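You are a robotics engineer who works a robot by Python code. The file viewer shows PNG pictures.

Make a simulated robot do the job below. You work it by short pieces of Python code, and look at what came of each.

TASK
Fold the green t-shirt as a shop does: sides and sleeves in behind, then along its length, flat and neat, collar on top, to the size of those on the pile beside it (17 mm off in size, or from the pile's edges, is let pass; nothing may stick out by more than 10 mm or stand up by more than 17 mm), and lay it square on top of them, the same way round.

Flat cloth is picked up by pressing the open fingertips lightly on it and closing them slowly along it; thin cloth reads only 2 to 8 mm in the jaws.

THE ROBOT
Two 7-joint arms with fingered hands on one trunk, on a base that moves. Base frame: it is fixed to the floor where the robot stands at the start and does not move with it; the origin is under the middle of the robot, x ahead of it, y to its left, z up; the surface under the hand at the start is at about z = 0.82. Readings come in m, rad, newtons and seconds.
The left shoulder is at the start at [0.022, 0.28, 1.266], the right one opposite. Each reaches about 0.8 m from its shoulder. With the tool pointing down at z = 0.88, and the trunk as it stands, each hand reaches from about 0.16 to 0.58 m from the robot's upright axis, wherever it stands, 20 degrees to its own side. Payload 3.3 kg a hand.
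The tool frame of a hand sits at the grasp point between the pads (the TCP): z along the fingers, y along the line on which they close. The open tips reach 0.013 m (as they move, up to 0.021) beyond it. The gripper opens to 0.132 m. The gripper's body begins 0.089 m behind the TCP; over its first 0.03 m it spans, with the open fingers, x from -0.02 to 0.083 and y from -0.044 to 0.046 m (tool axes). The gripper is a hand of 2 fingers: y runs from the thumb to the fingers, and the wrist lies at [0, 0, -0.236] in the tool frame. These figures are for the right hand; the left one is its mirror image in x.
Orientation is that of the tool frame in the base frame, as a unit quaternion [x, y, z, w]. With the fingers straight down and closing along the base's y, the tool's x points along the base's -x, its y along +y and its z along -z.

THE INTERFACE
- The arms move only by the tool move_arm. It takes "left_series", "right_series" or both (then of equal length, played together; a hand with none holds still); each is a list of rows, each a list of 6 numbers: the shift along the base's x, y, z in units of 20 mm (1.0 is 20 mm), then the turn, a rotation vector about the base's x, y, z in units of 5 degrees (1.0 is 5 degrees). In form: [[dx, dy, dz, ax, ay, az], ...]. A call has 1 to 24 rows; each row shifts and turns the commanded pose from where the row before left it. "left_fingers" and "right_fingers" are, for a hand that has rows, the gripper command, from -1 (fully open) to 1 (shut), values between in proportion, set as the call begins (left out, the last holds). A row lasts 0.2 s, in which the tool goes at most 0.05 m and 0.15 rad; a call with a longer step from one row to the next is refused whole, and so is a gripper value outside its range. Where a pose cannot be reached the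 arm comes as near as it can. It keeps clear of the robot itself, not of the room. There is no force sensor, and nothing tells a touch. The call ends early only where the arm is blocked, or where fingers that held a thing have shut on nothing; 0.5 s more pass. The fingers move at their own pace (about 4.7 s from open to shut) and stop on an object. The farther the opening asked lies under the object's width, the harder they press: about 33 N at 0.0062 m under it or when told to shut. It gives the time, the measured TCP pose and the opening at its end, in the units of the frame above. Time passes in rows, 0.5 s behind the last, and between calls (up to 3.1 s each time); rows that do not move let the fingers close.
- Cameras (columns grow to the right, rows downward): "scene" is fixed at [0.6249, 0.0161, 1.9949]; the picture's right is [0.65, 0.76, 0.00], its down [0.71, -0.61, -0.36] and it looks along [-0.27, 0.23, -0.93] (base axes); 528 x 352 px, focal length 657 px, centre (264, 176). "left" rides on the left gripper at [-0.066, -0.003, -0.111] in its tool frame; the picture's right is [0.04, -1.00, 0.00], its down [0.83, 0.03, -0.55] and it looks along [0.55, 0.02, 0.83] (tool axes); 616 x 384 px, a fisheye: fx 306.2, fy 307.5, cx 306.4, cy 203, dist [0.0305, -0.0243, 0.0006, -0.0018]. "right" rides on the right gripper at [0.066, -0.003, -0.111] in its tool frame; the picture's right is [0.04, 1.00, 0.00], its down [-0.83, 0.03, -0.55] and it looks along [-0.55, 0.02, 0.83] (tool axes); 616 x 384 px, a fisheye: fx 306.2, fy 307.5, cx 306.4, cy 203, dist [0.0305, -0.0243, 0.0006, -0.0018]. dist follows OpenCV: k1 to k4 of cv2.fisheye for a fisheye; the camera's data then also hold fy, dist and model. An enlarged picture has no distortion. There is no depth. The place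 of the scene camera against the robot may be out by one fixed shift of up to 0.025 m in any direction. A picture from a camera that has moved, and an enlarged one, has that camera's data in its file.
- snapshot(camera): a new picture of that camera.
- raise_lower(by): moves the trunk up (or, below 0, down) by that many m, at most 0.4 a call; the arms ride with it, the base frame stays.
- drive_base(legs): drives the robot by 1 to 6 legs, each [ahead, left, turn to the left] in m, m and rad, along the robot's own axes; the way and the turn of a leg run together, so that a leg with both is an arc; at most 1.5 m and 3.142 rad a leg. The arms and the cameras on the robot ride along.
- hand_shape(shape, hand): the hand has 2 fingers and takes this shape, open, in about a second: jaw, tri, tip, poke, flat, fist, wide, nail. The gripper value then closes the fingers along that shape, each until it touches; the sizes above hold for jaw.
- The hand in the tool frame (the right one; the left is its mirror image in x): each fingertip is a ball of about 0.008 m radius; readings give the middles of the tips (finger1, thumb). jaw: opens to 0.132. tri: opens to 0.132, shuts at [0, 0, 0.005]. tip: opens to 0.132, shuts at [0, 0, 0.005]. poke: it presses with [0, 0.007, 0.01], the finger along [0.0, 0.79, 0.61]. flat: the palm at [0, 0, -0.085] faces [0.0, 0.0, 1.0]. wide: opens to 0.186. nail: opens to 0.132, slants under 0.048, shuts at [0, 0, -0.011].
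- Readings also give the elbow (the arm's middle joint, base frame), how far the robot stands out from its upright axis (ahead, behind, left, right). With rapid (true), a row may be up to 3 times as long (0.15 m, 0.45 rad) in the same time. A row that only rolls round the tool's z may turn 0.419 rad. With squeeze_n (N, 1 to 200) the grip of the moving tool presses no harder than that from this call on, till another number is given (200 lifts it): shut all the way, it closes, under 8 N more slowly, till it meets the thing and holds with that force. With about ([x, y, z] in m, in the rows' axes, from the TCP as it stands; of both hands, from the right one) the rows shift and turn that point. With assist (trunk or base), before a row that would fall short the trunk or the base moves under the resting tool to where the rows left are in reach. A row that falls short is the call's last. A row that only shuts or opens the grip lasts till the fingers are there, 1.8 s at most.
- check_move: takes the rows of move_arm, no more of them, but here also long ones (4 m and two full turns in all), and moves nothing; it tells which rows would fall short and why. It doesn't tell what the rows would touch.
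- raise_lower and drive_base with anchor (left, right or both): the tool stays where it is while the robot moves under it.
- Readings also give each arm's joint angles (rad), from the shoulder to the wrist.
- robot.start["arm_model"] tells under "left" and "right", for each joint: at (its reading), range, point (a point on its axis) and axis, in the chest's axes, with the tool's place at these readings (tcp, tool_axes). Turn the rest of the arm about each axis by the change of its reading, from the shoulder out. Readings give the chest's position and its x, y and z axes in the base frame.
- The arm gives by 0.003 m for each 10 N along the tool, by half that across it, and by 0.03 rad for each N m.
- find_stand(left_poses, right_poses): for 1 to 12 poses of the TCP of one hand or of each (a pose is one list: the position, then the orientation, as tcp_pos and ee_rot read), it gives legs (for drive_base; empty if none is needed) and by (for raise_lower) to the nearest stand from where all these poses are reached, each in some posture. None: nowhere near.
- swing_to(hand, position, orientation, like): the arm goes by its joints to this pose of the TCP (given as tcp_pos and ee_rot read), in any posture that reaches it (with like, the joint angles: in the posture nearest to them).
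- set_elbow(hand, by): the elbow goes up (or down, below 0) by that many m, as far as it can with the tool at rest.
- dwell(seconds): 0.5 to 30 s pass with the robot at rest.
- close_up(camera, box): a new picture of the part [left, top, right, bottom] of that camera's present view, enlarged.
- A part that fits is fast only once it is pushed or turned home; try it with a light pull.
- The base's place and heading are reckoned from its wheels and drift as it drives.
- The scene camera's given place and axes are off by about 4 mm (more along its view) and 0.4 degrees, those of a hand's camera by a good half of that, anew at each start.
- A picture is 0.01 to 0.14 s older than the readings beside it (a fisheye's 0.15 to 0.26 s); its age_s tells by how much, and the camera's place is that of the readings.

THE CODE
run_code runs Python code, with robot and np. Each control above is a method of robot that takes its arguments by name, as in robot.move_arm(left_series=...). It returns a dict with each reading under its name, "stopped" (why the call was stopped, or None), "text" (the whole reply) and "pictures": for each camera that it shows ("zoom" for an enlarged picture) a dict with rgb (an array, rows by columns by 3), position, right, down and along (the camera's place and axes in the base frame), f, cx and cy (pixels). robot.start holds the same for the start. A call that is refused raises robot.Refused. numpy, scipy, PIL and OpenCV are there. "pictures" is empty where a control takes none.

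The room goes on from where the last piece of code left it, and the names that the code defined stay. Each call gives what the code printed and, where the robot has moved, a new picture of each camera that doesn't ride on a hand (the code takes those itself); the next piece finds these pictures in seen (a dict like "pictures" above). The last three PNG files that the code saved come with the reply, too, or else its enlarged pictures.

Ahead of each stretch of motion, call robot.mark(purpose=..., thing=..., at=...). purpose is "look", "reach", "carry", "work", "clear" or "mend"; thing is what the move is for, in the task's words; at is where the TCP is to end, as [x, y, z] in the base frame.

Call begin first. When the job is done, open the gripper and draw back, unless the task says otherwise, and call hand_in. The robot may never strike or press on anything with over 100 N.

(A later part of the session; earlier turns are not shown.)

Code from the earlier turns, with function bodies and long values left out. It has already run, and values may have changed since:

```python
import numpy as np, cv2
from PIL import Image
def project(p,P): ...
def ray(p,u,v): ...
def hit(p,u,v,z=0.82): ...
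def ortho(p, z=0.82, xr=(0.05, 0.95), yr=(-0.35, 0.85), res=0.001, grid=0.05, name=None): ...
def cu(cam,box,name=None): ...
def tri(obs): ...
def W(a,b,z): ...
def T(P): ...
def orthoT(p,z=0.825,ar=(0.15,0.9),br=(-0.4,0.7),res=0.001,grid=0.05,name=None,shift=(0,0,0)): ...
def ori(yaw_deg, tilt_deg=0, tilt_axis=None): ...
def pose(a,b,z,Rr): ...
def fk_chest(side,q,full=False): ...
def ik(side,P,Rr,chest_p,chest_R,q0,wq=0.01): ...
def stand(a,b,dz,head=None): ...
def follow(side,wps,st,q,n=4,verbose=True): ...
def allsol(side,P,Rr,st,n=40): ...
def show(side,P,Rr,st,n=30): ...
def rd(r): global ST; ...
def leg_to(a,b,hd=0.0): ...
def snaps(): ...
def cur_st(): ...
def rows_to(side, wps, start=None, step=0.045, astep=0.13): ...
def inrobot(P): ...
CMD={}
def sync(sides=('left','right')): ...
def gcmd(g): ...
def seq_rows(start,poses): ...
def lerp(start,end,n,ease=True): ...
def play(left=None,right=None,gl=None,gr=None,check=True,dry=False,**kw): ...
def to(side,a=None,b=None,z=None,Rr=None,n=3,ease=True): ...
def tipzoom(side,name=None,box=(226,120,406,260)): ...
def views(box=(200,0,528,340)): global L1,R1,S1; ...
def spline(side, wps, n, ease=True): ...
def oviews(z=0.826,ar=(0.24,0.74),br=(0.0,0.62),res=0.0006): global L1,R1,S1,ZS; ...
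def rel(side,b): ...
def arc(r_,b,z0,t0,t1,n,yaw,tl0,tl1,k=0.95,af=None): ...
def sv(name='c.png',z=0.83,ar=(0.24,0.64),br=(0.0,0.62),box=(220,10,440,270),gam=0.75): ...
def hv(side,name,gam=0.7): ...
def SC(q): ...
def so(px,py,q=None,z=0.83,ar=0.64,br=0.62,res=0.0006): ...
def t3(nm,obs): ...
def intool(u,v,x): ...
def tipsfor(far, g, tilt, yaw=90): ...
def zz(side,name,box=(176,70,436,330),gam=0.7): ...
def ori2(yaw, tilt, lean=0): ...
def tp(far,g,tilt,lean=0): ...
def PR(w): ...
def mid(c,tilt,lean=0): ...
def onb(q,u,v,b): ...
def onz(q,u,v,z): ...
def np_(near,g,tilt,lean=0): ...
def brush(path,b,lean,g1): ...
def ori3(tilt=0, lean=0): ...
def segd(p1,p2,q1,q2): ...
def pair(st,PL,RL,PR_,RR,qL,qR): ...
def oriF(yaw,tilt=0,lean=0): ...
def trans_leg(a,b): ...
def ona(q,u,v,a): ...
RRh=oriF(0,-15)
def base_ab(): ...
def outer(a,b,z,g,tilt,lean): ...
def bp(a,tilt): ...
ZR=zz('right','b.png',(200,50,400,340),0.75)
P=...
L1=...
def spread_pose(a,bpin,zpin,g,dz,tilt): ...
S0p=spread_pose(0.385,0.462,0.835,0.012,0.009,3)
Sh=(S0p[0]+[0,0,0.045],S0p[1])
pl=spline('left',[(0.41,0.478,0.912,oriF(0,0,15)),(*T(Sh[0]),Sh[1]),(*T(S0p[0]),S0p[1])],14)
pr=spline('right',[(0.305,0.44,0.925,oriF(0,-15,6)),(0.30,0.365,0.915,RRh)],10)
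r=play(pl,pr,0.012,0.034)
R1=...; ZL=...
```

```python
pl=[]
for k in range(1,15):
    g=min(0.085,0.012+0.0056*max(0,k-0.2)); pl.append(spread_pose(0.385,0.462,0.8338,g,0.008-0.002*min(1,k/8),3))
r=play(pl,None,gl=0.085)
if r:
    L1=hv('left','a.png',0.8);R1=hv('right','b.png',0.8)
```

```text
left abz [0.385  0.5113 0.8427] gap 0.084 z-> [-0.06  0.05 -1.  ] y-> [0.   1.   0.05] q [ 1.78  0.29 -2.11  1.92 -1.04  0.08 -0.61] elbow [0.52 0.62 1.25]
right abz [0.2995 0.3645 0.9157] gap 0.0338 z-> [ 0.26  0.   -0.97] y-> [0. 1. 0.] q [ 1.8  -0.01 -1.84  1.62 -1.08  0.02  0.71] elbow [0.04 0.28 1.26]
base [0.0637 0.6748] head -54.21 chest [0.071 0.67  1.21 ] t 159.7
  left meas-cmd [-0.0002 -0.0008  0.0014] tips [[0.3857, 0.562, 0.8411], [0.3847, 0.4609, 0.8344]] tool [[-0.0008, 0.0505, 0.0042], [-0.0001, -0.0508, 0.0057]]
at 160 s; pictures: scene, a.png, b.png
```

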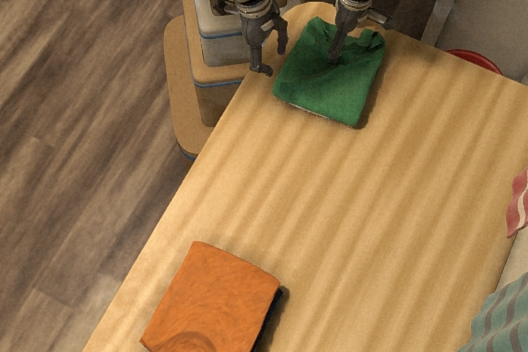

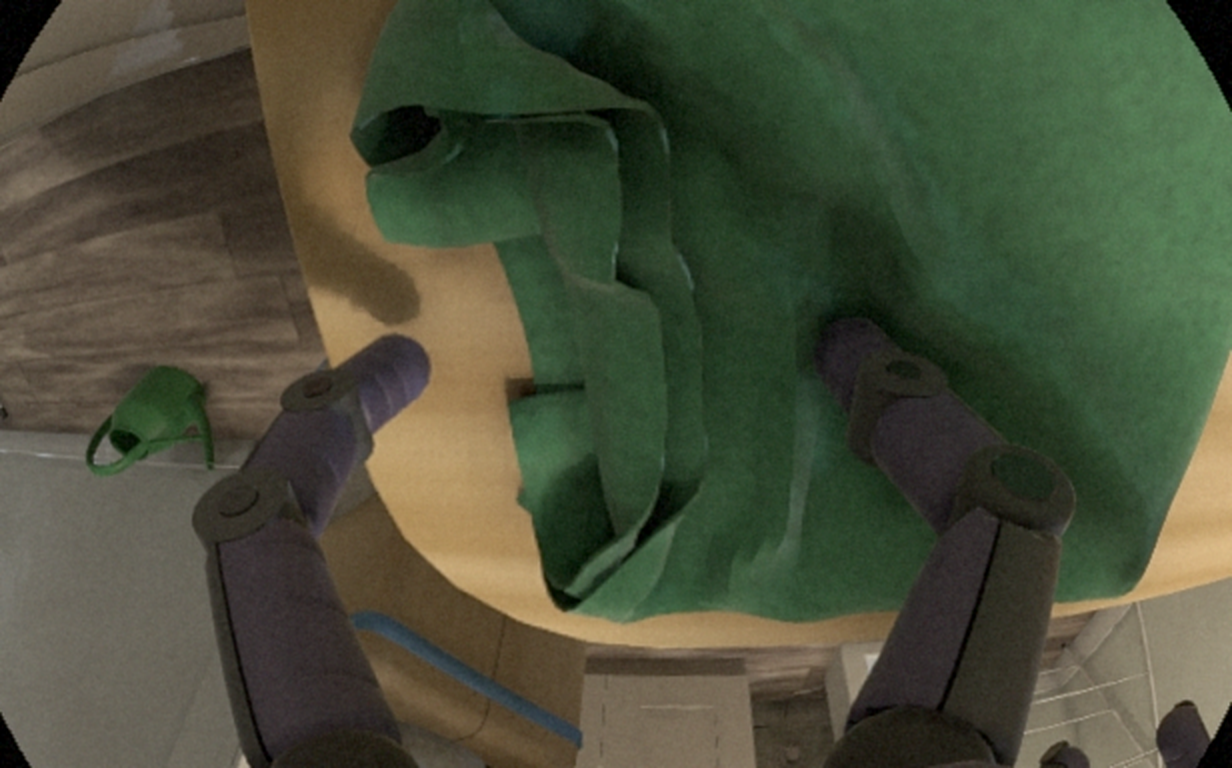

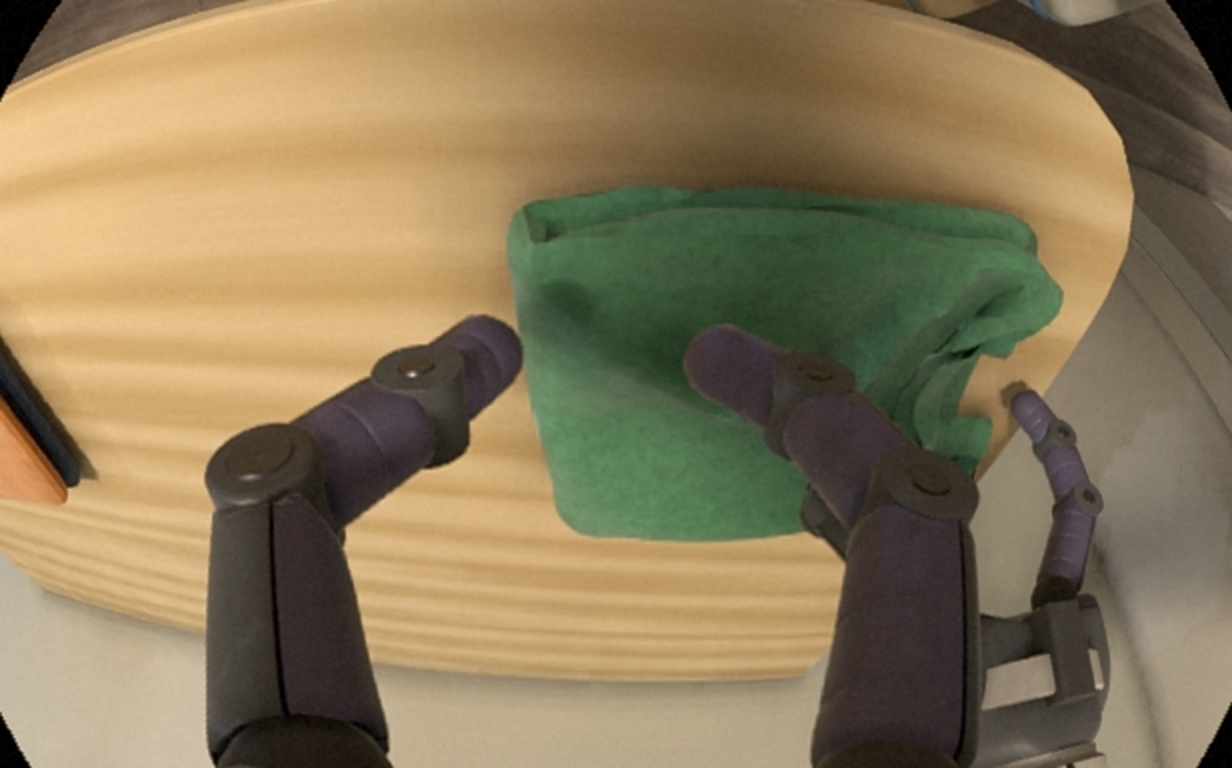

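```python
qs=sv('c.png',z=0.83,ar=(0.24,0.56),br=(0.25,0.62))
ql=hv('left','l.png'); qr=hv('right','r.png')
print(T(ql['position']),T(qr['position']))
```

```text
[0.45645218 0.50312529 0.9502    ] [0.20614291 0.36216416 1.0052    ]
at 160 s; pictures: c.png, l.png, r.png
```

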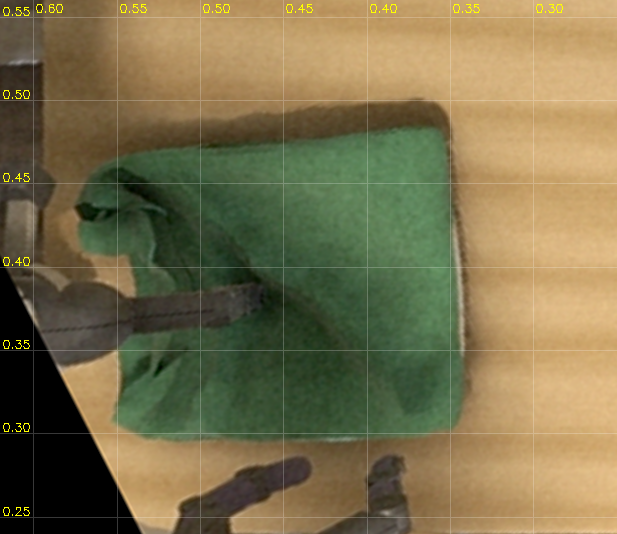

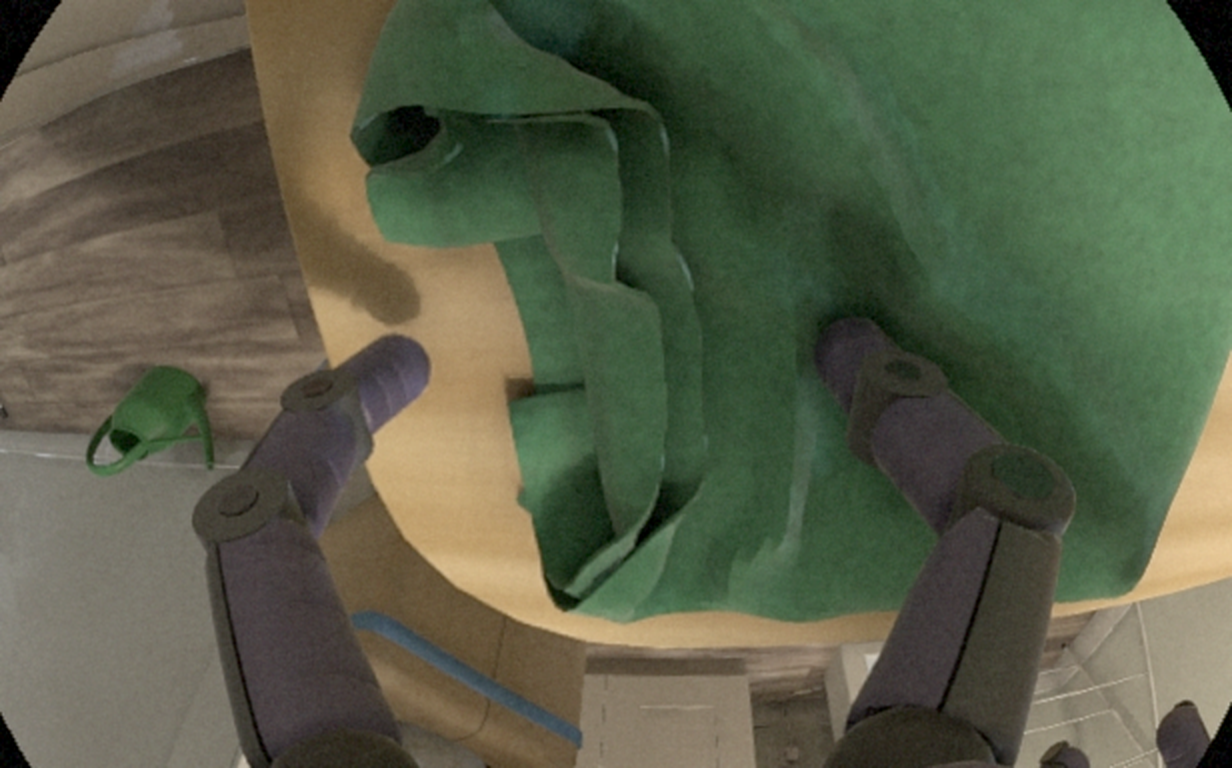

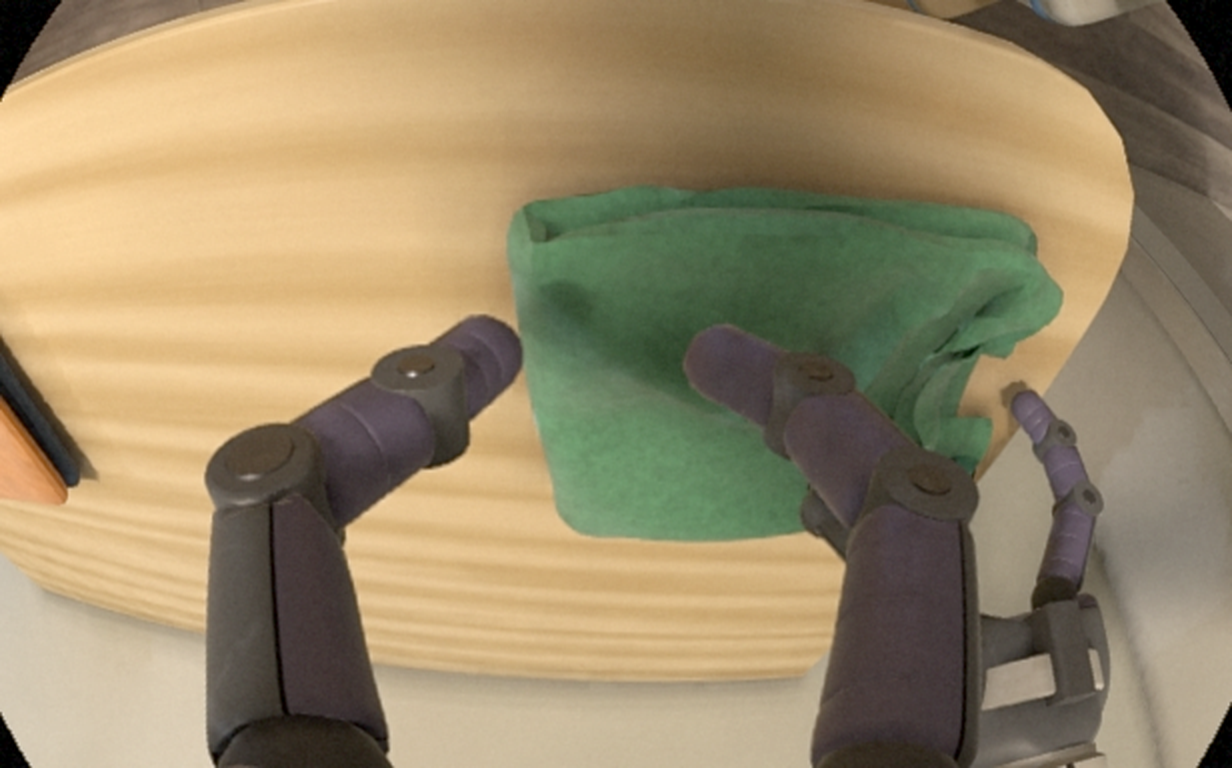

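```python
zl=zz('left','l.png',box=(130,0,440,310),gam=0.6)
zr=zz('right','r.png',box=(390,90,560,260),gam=0.6)
zs=cu('scene',[330,150,430,250]); 
print(project(robot.snapshot(camera='scene')['pictures']['scene'],np.array([W(0.385,0.52,0.84)])))
```

```text
[[342.19294772  36.82496544]]
at 160 s; pictures: l.png, r.png
```

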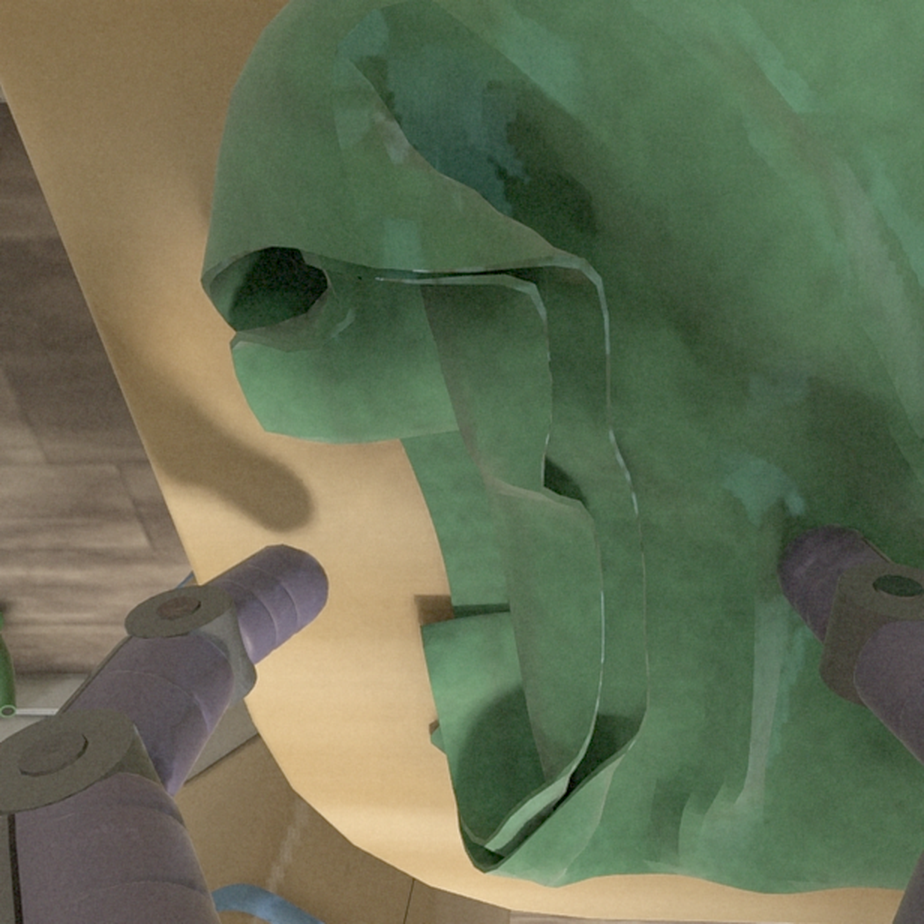

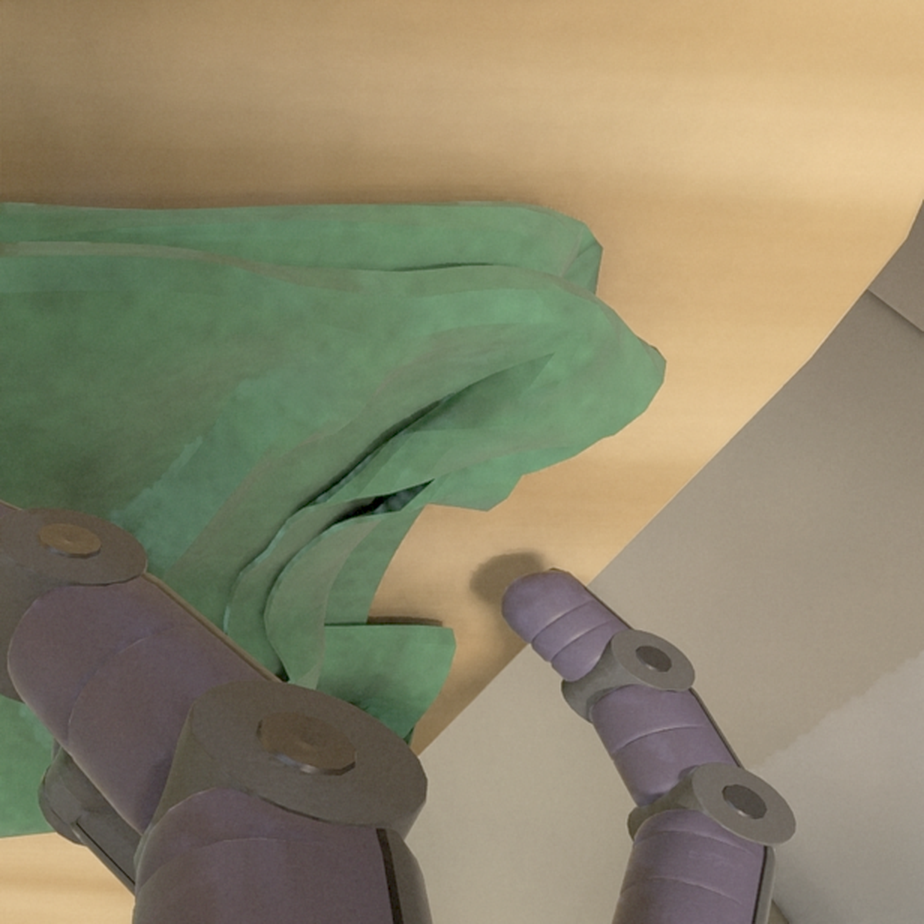

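```python
def epi(qa,pts,qb,name,zs=(0.825,0.83,0.835,0.84,0.845,0.85,0.855,0.86),gam=0.6,sc=1.5):
    im=np.array(Image.fromarray((255*(qb['rgb']/255.)**gam).astype(np.uint8)).resize((int(qb['rgb'].shape[1]*sc),int(qb['rgb'].shape[0]*sc)),Image.LANCZOS))
    cols=[(255,0,0),(255,255,0),(0,255,255),(255,0,255),(255,255,255),(255,128,0)]
    for i,(u,v) in enumerate(pts):
        print(i,[ (z,T(hit(qa,u/sc,v/sc,z))[:2].round(3).tolist()) for z in zs[::2]])
        for z in zs:
            P=hit(qa,u/sc,v/sc,z); uv=project(qb,np.array([P]))[0]*sc
            cv2.circle(im,(int(uv[0]),int(uv[1])),2 if round(z*1000)%10 else 4,cols[i%6],-1)
    Image.fromarray(im).save(name)
print(zl['rgb'].shape,zr['rgb'].shape)
epi(zl,[(598,275),(540,290),(612,440),(590,510),(232,345),(205,280)],zr,'r.png')
for a,b,tl,ln in [(0.385,0.40,-15,0),(0.385,0.405,-15,10),(0.38,0.41,-20,10),(0.38,0.41,-25,12)]:
    Rr=oriF(0,tl,ln)
    rows=seq_rows(CMD['right'],spline('right',[(a-0.01,b-0.005,0.88,Rr),(a,b,0.84,Rr)],6))
    print(a,b,tl,ln,robot.check_move(right_series=rows)['text'][:300])
```

```text
(616, 616, 3) (616, 616, 3)
0 [(0.825, [0.435, 0.501]), (0.835, [0.437, 0.501]), (0.845, [0.438, 0.501]), (0.855, [0.44, 0.502])]
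1 [(0.825, [0.433, 0.511]), (0.835, [0.435, 0.51]), (0.845, [0.437, 0.509]), (0.855, [0.439, 0.509])]
2 [(0.825, [0.407, 0.498]), (0.835, [0.411, 0.499]), (0.845, [0.415, 0.499]), (0.855, [0.419, 0.499])]
3 [(0.825, [0.393, 0.502]), (0.835, [0.398, 0.502]), (0.845, [0.403, 0.503]), (0.855, [0.408, 0.503])]
4 [(0.825, [0.426, 0.565]), (0.835, [0.428, 0.56]), (0.845, [0.431, 0.555]), (0.855, [0.433, 0.55])]
5 [(0.825, [0.436, 0.566]), (0.835, [0.438, 0.561]), (0.845, [0.44, 0.556]), (0.855, [0.441, 0.551])]
0.385 0.4 -15 0 right hand would fall short: row 5 (row 5: the arm would meet the robot's body; short by 0.022 m and 0.0 rad; the last pose is in reach with the trunk moved by -0.3 m; with assist the robot looks for a place from which the rows are in reach)
right fingertips at the last pose, as now bent (base frame
0.385 0.405 -15 10 right hand would fall short: row 6 (row 6: the arm would meet the robot's body; short by 0.003 m and 0.0 rad; the last pose is in reach with the trunk moved by -0.05 m; with assist the robot looks for a place from which the rows are in reach)
right fingertips at the last pose, as now bent (base fram
0.38 0.41 -20 10 every row is in reach
right fingertips at the last pose, as now bent (base frame): [[0.188, 0.548, 0.84], [0.207, 0.501, 0.831]]
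0.38 0.41 -25 12 every row is in reach
right fingertips at the last pose, as now bent (base frame): [[0.188, 0.548, 0.841], [0.207, 0.502, 0.83]]
at 160 s; pictures: scene, r.png
```

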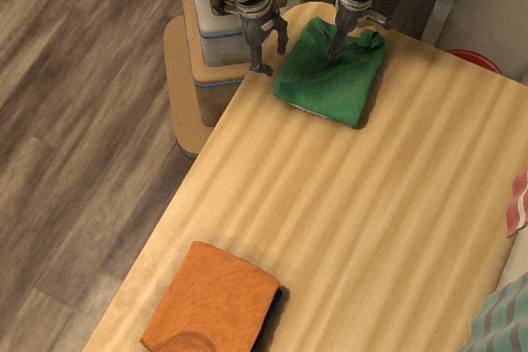

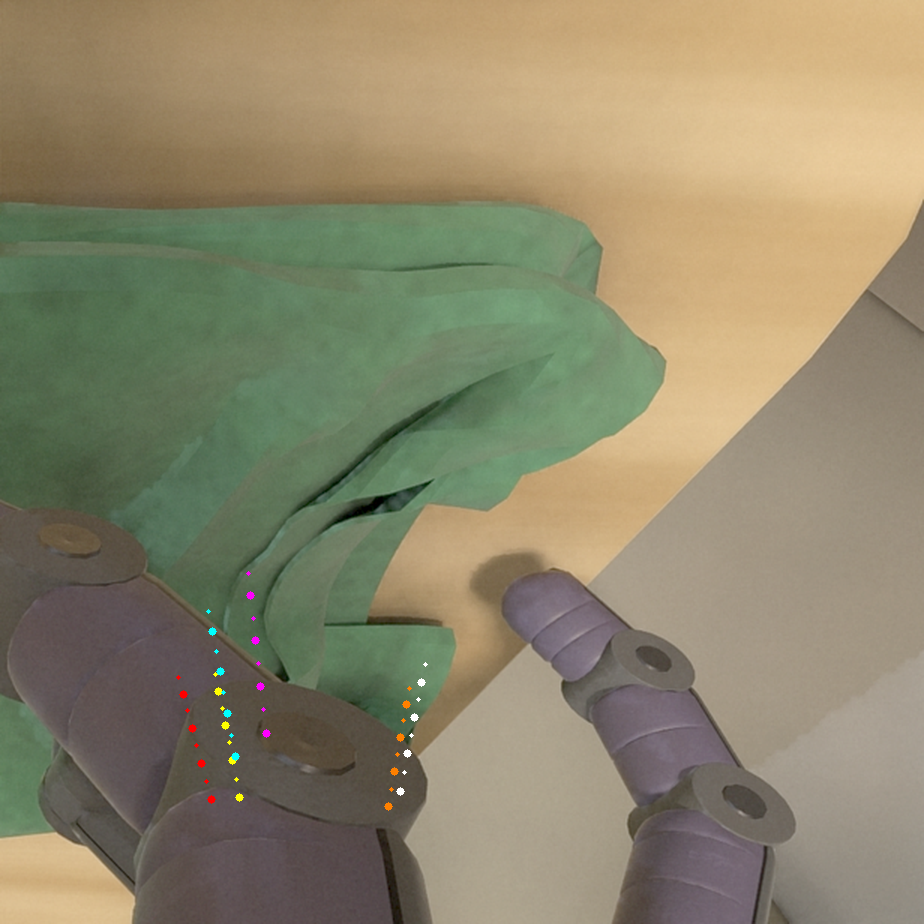

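```python
epi(zl,[(636,510),(645,620),(648,715),(604,650),(585,750),(490,865)],zr,'r.png',zs=(0.825,0.83,0.835,0.84,0.845,0.85,0.855,0.86,0.865,0.87))
```

```text
0 [(0.825, [0.393, 0.493]), (0.835, [0.398, 0.494]), (0.845, [0.403, 0.495]), (0.855, [0.408, 0.496]), (0.865, [0.413, 0.496])]
1 [(0.825, [0.366, 0.49]), (0.835, [0.373, 0.491]), (0.845, [0.38, 0.492]), (0.855, [0.388, 0.493]), (0.865, [0.395, 0.494])]
2 [(0.825, [0.337, 0.488]), (0.835, [0.347, 0.489]), (0.845, [0.356, 0.491]), (0.855, [0.366, 0.492]), (0.865, [0.375, 0.493])]
3 [(0.825, [0.357, 0.499]), (0.835, [0.365, 0.5]), (0.845, [0.373, 0.5]), (0.855, [0.381, 0.5]), (0.865, [0.389, 0.5])]
4 [(0.825, [0.325, 0.504]), (0.835, [0.335, 0.504]), (0.845, [0.346, 0.504]), (0.855, [0.356, 0.504]), (0.865, [0.367, 0.504])]
5 [(0.825, [0.275, 0.533]), (0.835, [0.289, 0.53]), (0.845, [0.304, 0.528]), (0.855, [0.318, 0.526]), (0.865, [0.333, 0.523])]
at 160 s; pictures: r.png
```

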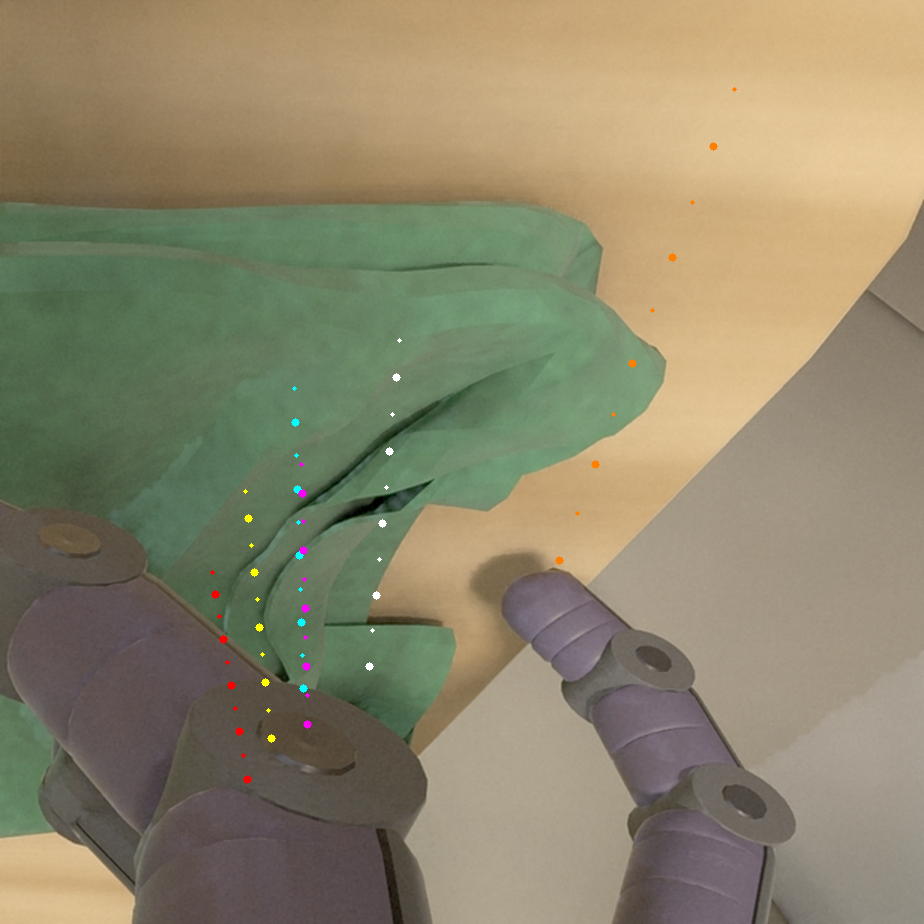

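```python
Rp=oriF(0,-20,10)
robot.mark(purpose='mend',thing='green t-shirt (hold it down while the rolled hem is stroked out)',at=W(0.381,0.408,0.8385).tolist())
path=spline('right',[(0.36,0.398,0.89,Rp),(0.379,0.407,0.855,Rp),(0.381,0.408,0.8385,Rp)],8)
r=play(right=path,gr=0.004)
ql=hv('left','l.png'); qr=hv('right','r.png')
```

```text
left abz [0.3848 0.5123 0.8429] gap 0.0847 z-> [-0.06  0.05 -1.  ] y-> [0.   1.   0.05] q [ 1.78  0.29 -2.11  1.92 -1.04  0.08 -0.6 ] elbow [0.52 0.62 1.25]
right abz [0.381  0.4077 0.8407] gap 0.0043 z-> [ 0.35  0.16 -0.92] y-> [-0.    0.99  0.17] q [ 1.54 -0.21 -1.91  1.15 -0.85  0.07  0.5 ] elbow [0.08 0.32 1.19]
base [0.0637 0.6748] head -54.21 chest [0.071 0.67  1.21 ] t 161.7
  right meas-cmd [ 0.     -0.0003  0.0022] tips [[0.3822, 0.4164, 0.8374], [0.3819, 0.4006, 0.8371]] tool [[0.0005, 0.008, 0.0048], [0.0, -0.0076, 0.0025]]
at 162 s; pictures: scene, l.png, r.png
```

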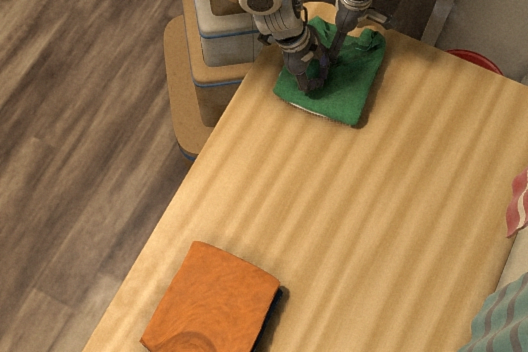

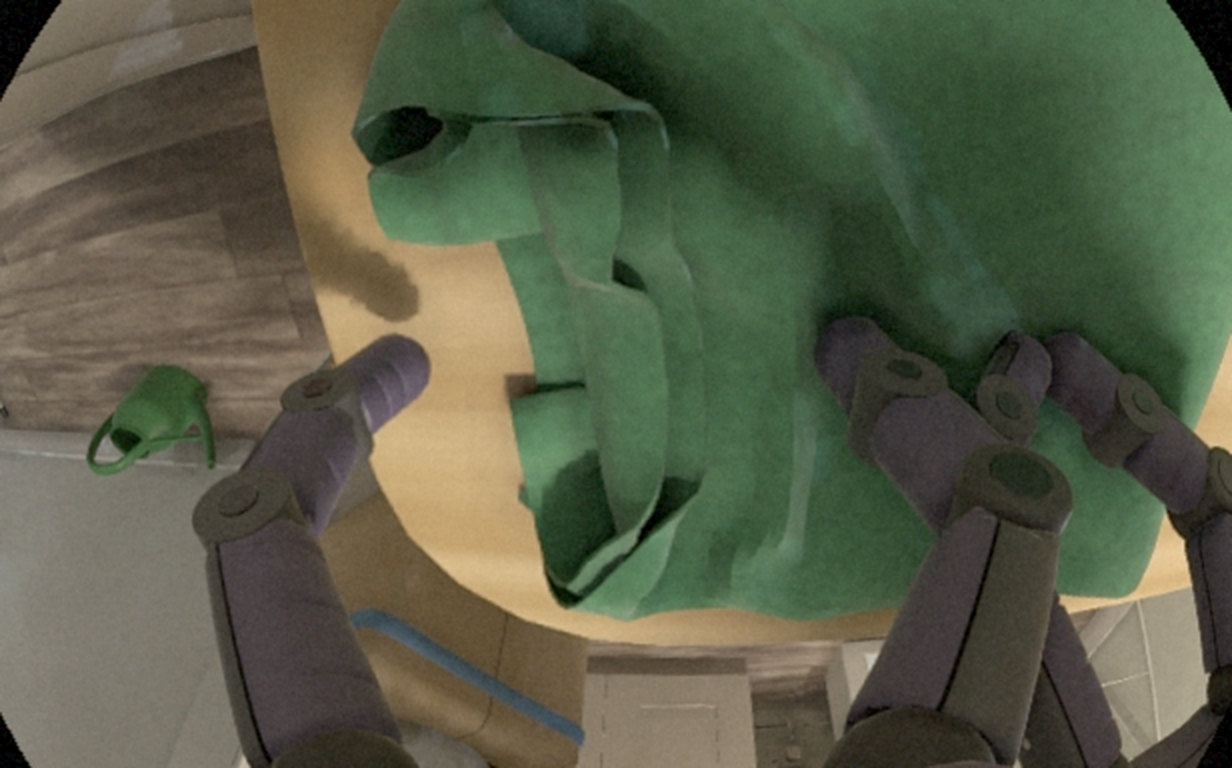

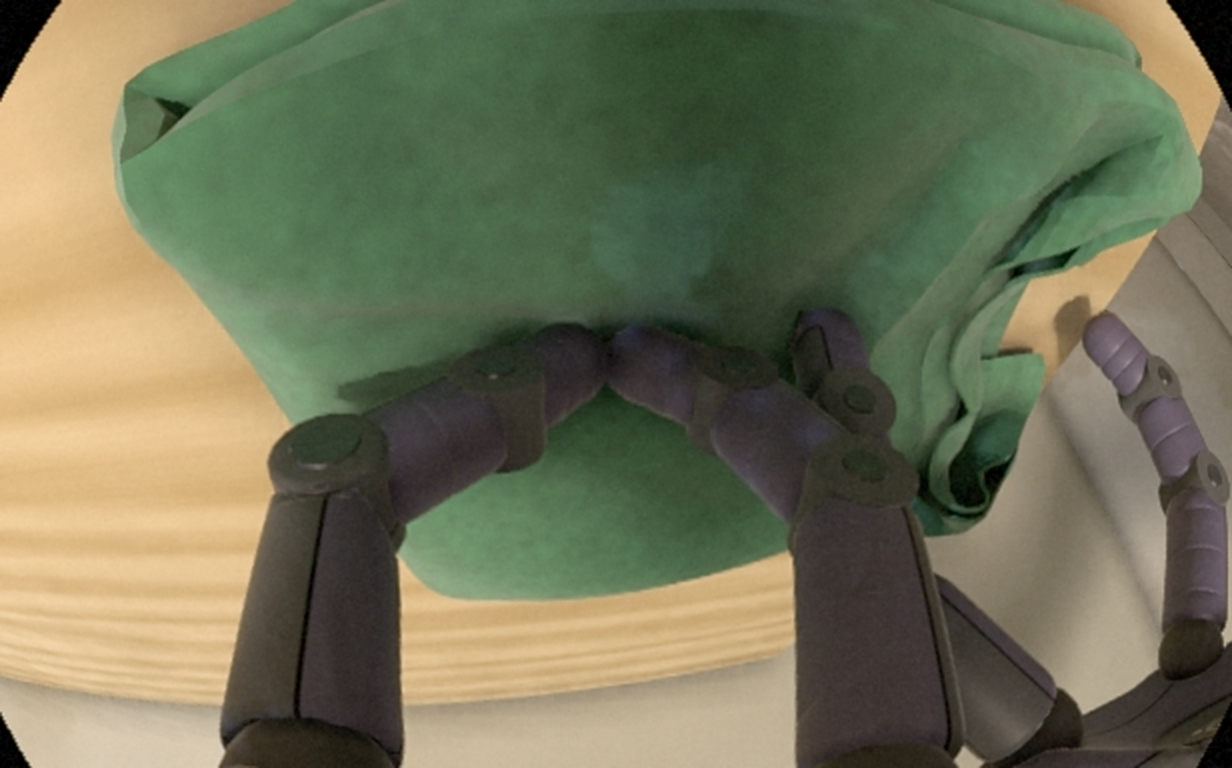

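```python
print(T(CMD['left'][0]))
RL=CMD['left'][1]
robot.mark(purpose='mend',thing='green t-shirt (stroke the rolled hem out)',at=W(0.385,0.625,0.843).tolist())
path=spline('left',[(0.385,0.518,0.8445,RL),(0.385,0.545,0.8445,RL),(0.385,0.568,0.8445,RL)],8,ease=False)
r=play(left=path)
ql=hv('left','l.png'); qr=hv('right','r.png')
```

```text
[0.38523551 0.51214385 0.8412859 ]
left abz [0.3845 0.5697 0.845 ] gap 0.0845 z-> [-0.05  0.06 -1.  ] y-> [0.   1.   0.06] q [ 1.79  0.4  -2.13  2.17 -1.06 -0.03 -0.51] elbow [0.54 0.65 1.25]
right abz [0.3815 0.4074 0.8404] gap 0.0034 z-> [ 0.35  0.16 -0.92] y-> [0.   0.99 0.17] q [ 1.54 -0.21 -1.91  1.15 -0.85  0.07  0.5 ] elbow [0.09 0.32 1.19]
base [0.0638 0.6747] head -54.21 chest [0.071 0.67  1.21 ] t 163.8
  left meas-cmd [-0.0005  0.0017  0.0005] tips [[0.3852, 0.6204, 0.8439], [0.3842, 0.5193, 0.8362]] tool [[-0.0008, 0.0505, 0.0042], [-0.0001, -0.0508, 0.0057]]
at 164 s; pictures: scene, l.png, r.png
```

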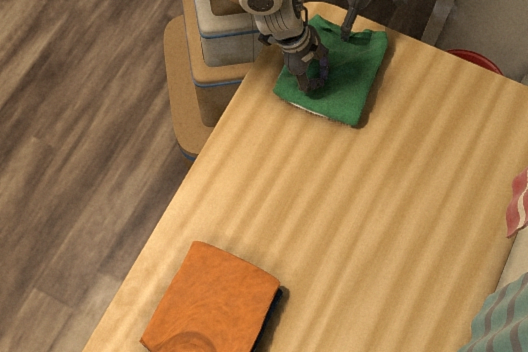

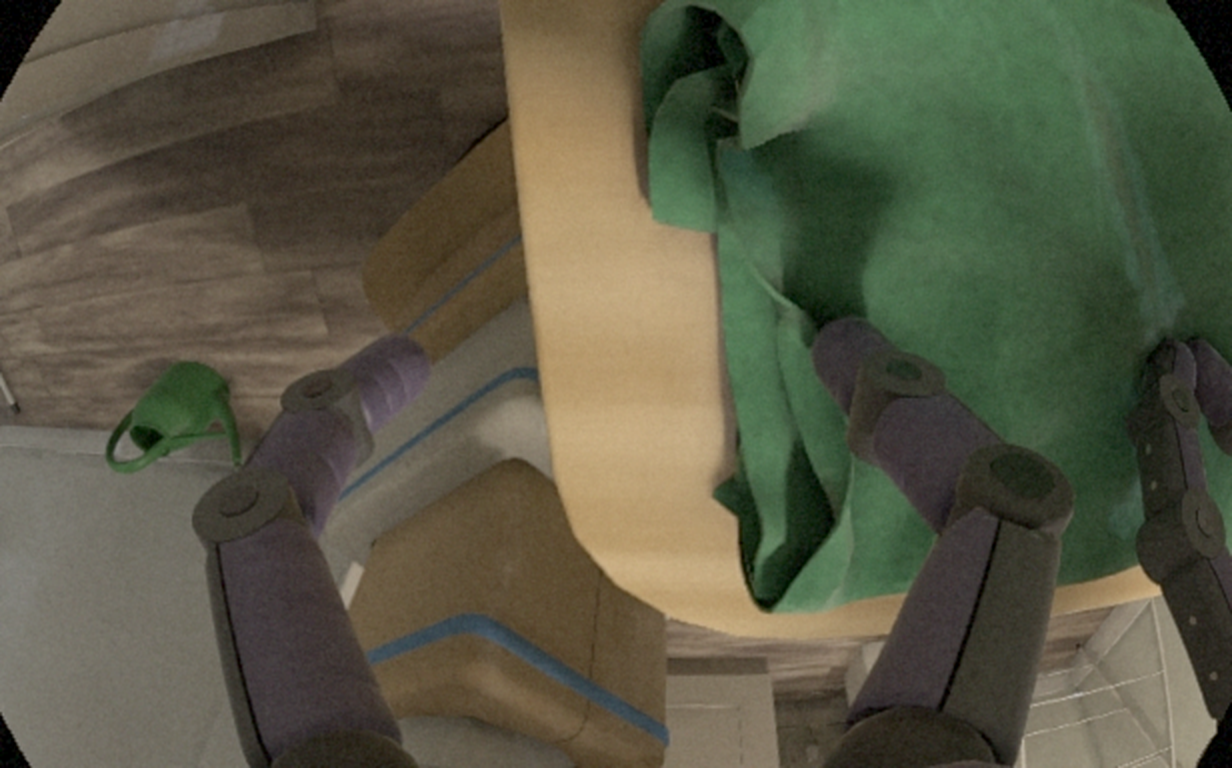

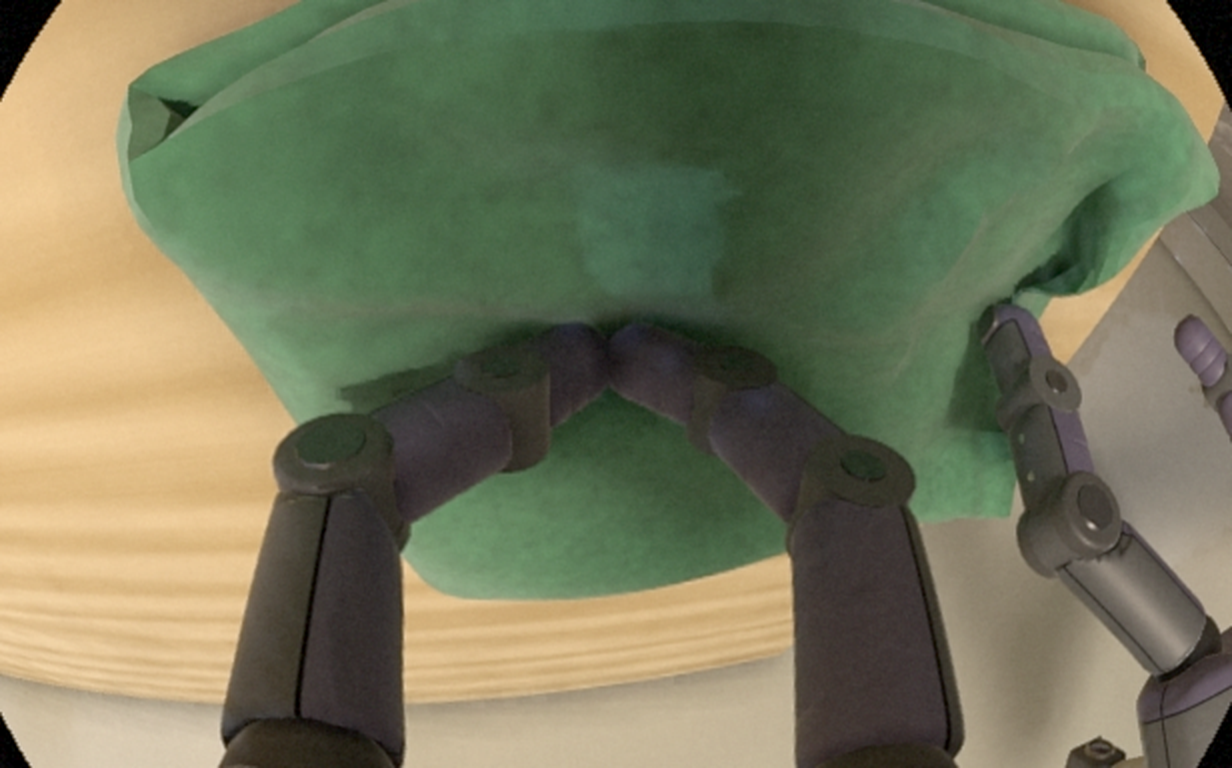

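```python
path=spline('left',[(0.385,0.585,0.8425,RL),(0.385,0.605,0.8405,RL),(0.385,0.632,0.8405,RL)],9,ease=False)
r=play(left=path)
ql=hv('left','l.png'); qr=hv('right','r.png'); qs=sv('c.png',z=0.83,ar=(0.24,0.56),br=(0.25,0.62))
```

```text
left abz [0.3851 0.6337 0.8406] gap 0.0845 z-> [-0.05  0.06 -1.  ] y-> [0.   1.   0.06] q [ 1.77  0.53 -2.18  2.4  -1.08 -0.19 -0.43] elbow [0.56 0.68 1.24]
right abz [0.3815 0.4076 0.8405] gap 0.0019 z-> [ 0.35  0.16 -0.92] y-> [-0.    0.99  0.17] q [ 1.54 -0.21 -1.91  1.15 -0.85  0.08  0.49] elbow [0.09 0.32 1.19]
base [0.0637 0.6748] head -54.21 chest [0.071 0.671 1.21 ] t 166.3
  left meas-cmd [0.0001 0.0017 0.0001] tips [[0.3857, 0.6843, 0.8395], [0.3848, 0.5833, 0.8318]] tool [[-0.0008, 0.0505, 0.0042], [-0.0001, -0.0508, 0.0057]]
at 166 s; pictures: scene, l.png, r.png, c.png
```

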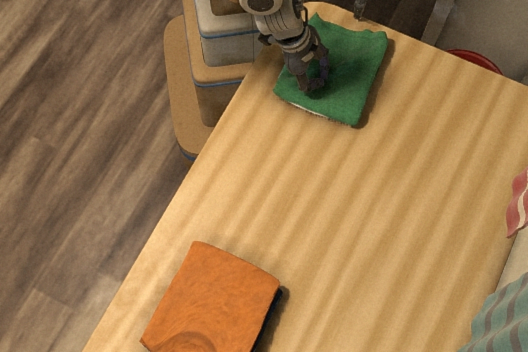

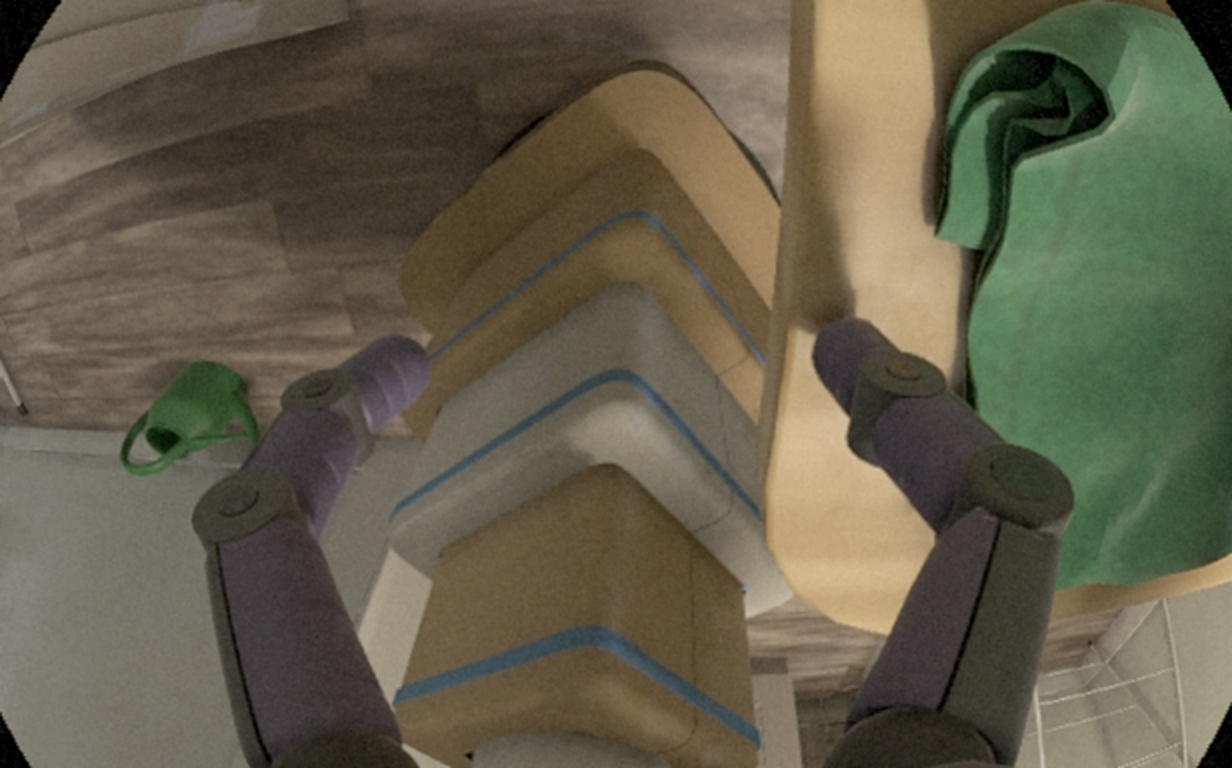

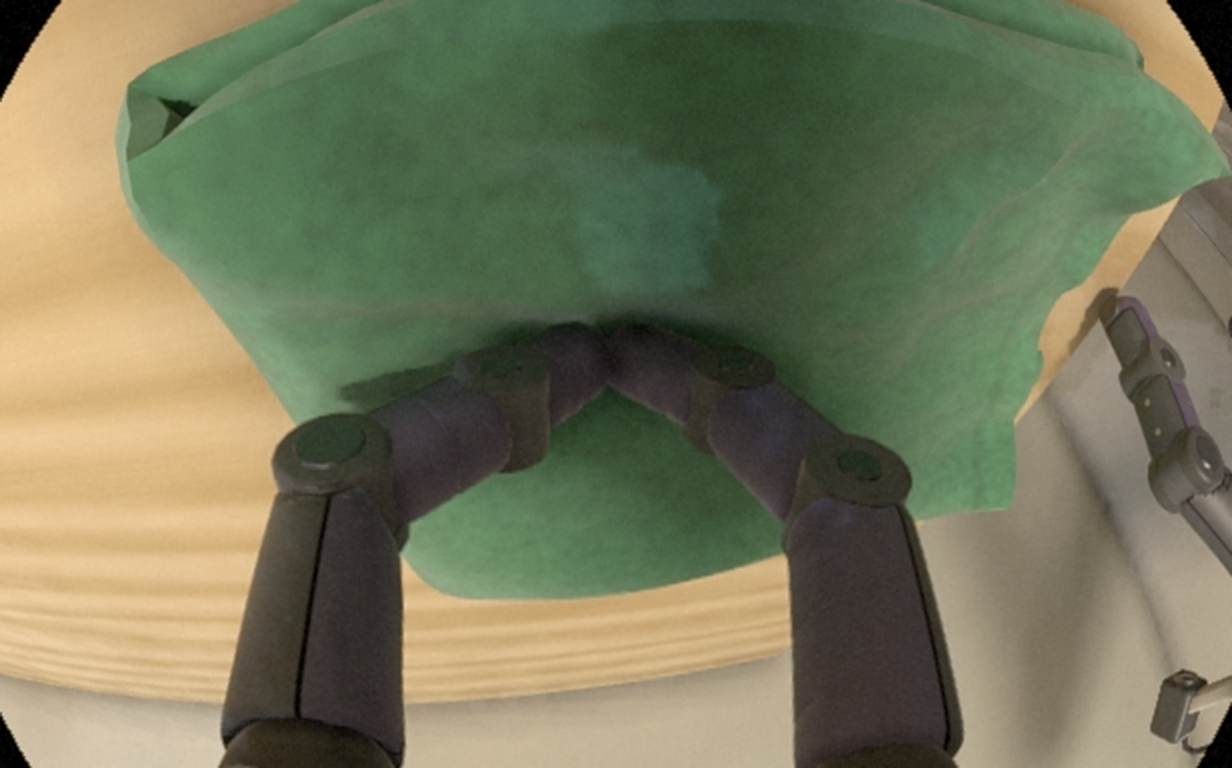

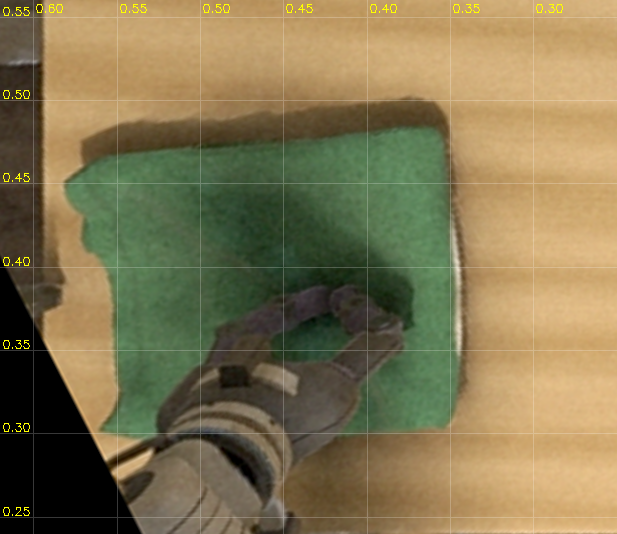

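```python
zl=zz('left','l.png',box=(430,0,616,186),gam=0.6)
zr=zz('right','r.png',box=(430,20,616,270),gam=0.6)
print(zl['rgb'].shape,zr['rgb'].shape)
```

```text
(616, 616, 3) (616, 616, 3)
at 166 s; pictures: l.png, r.png
```

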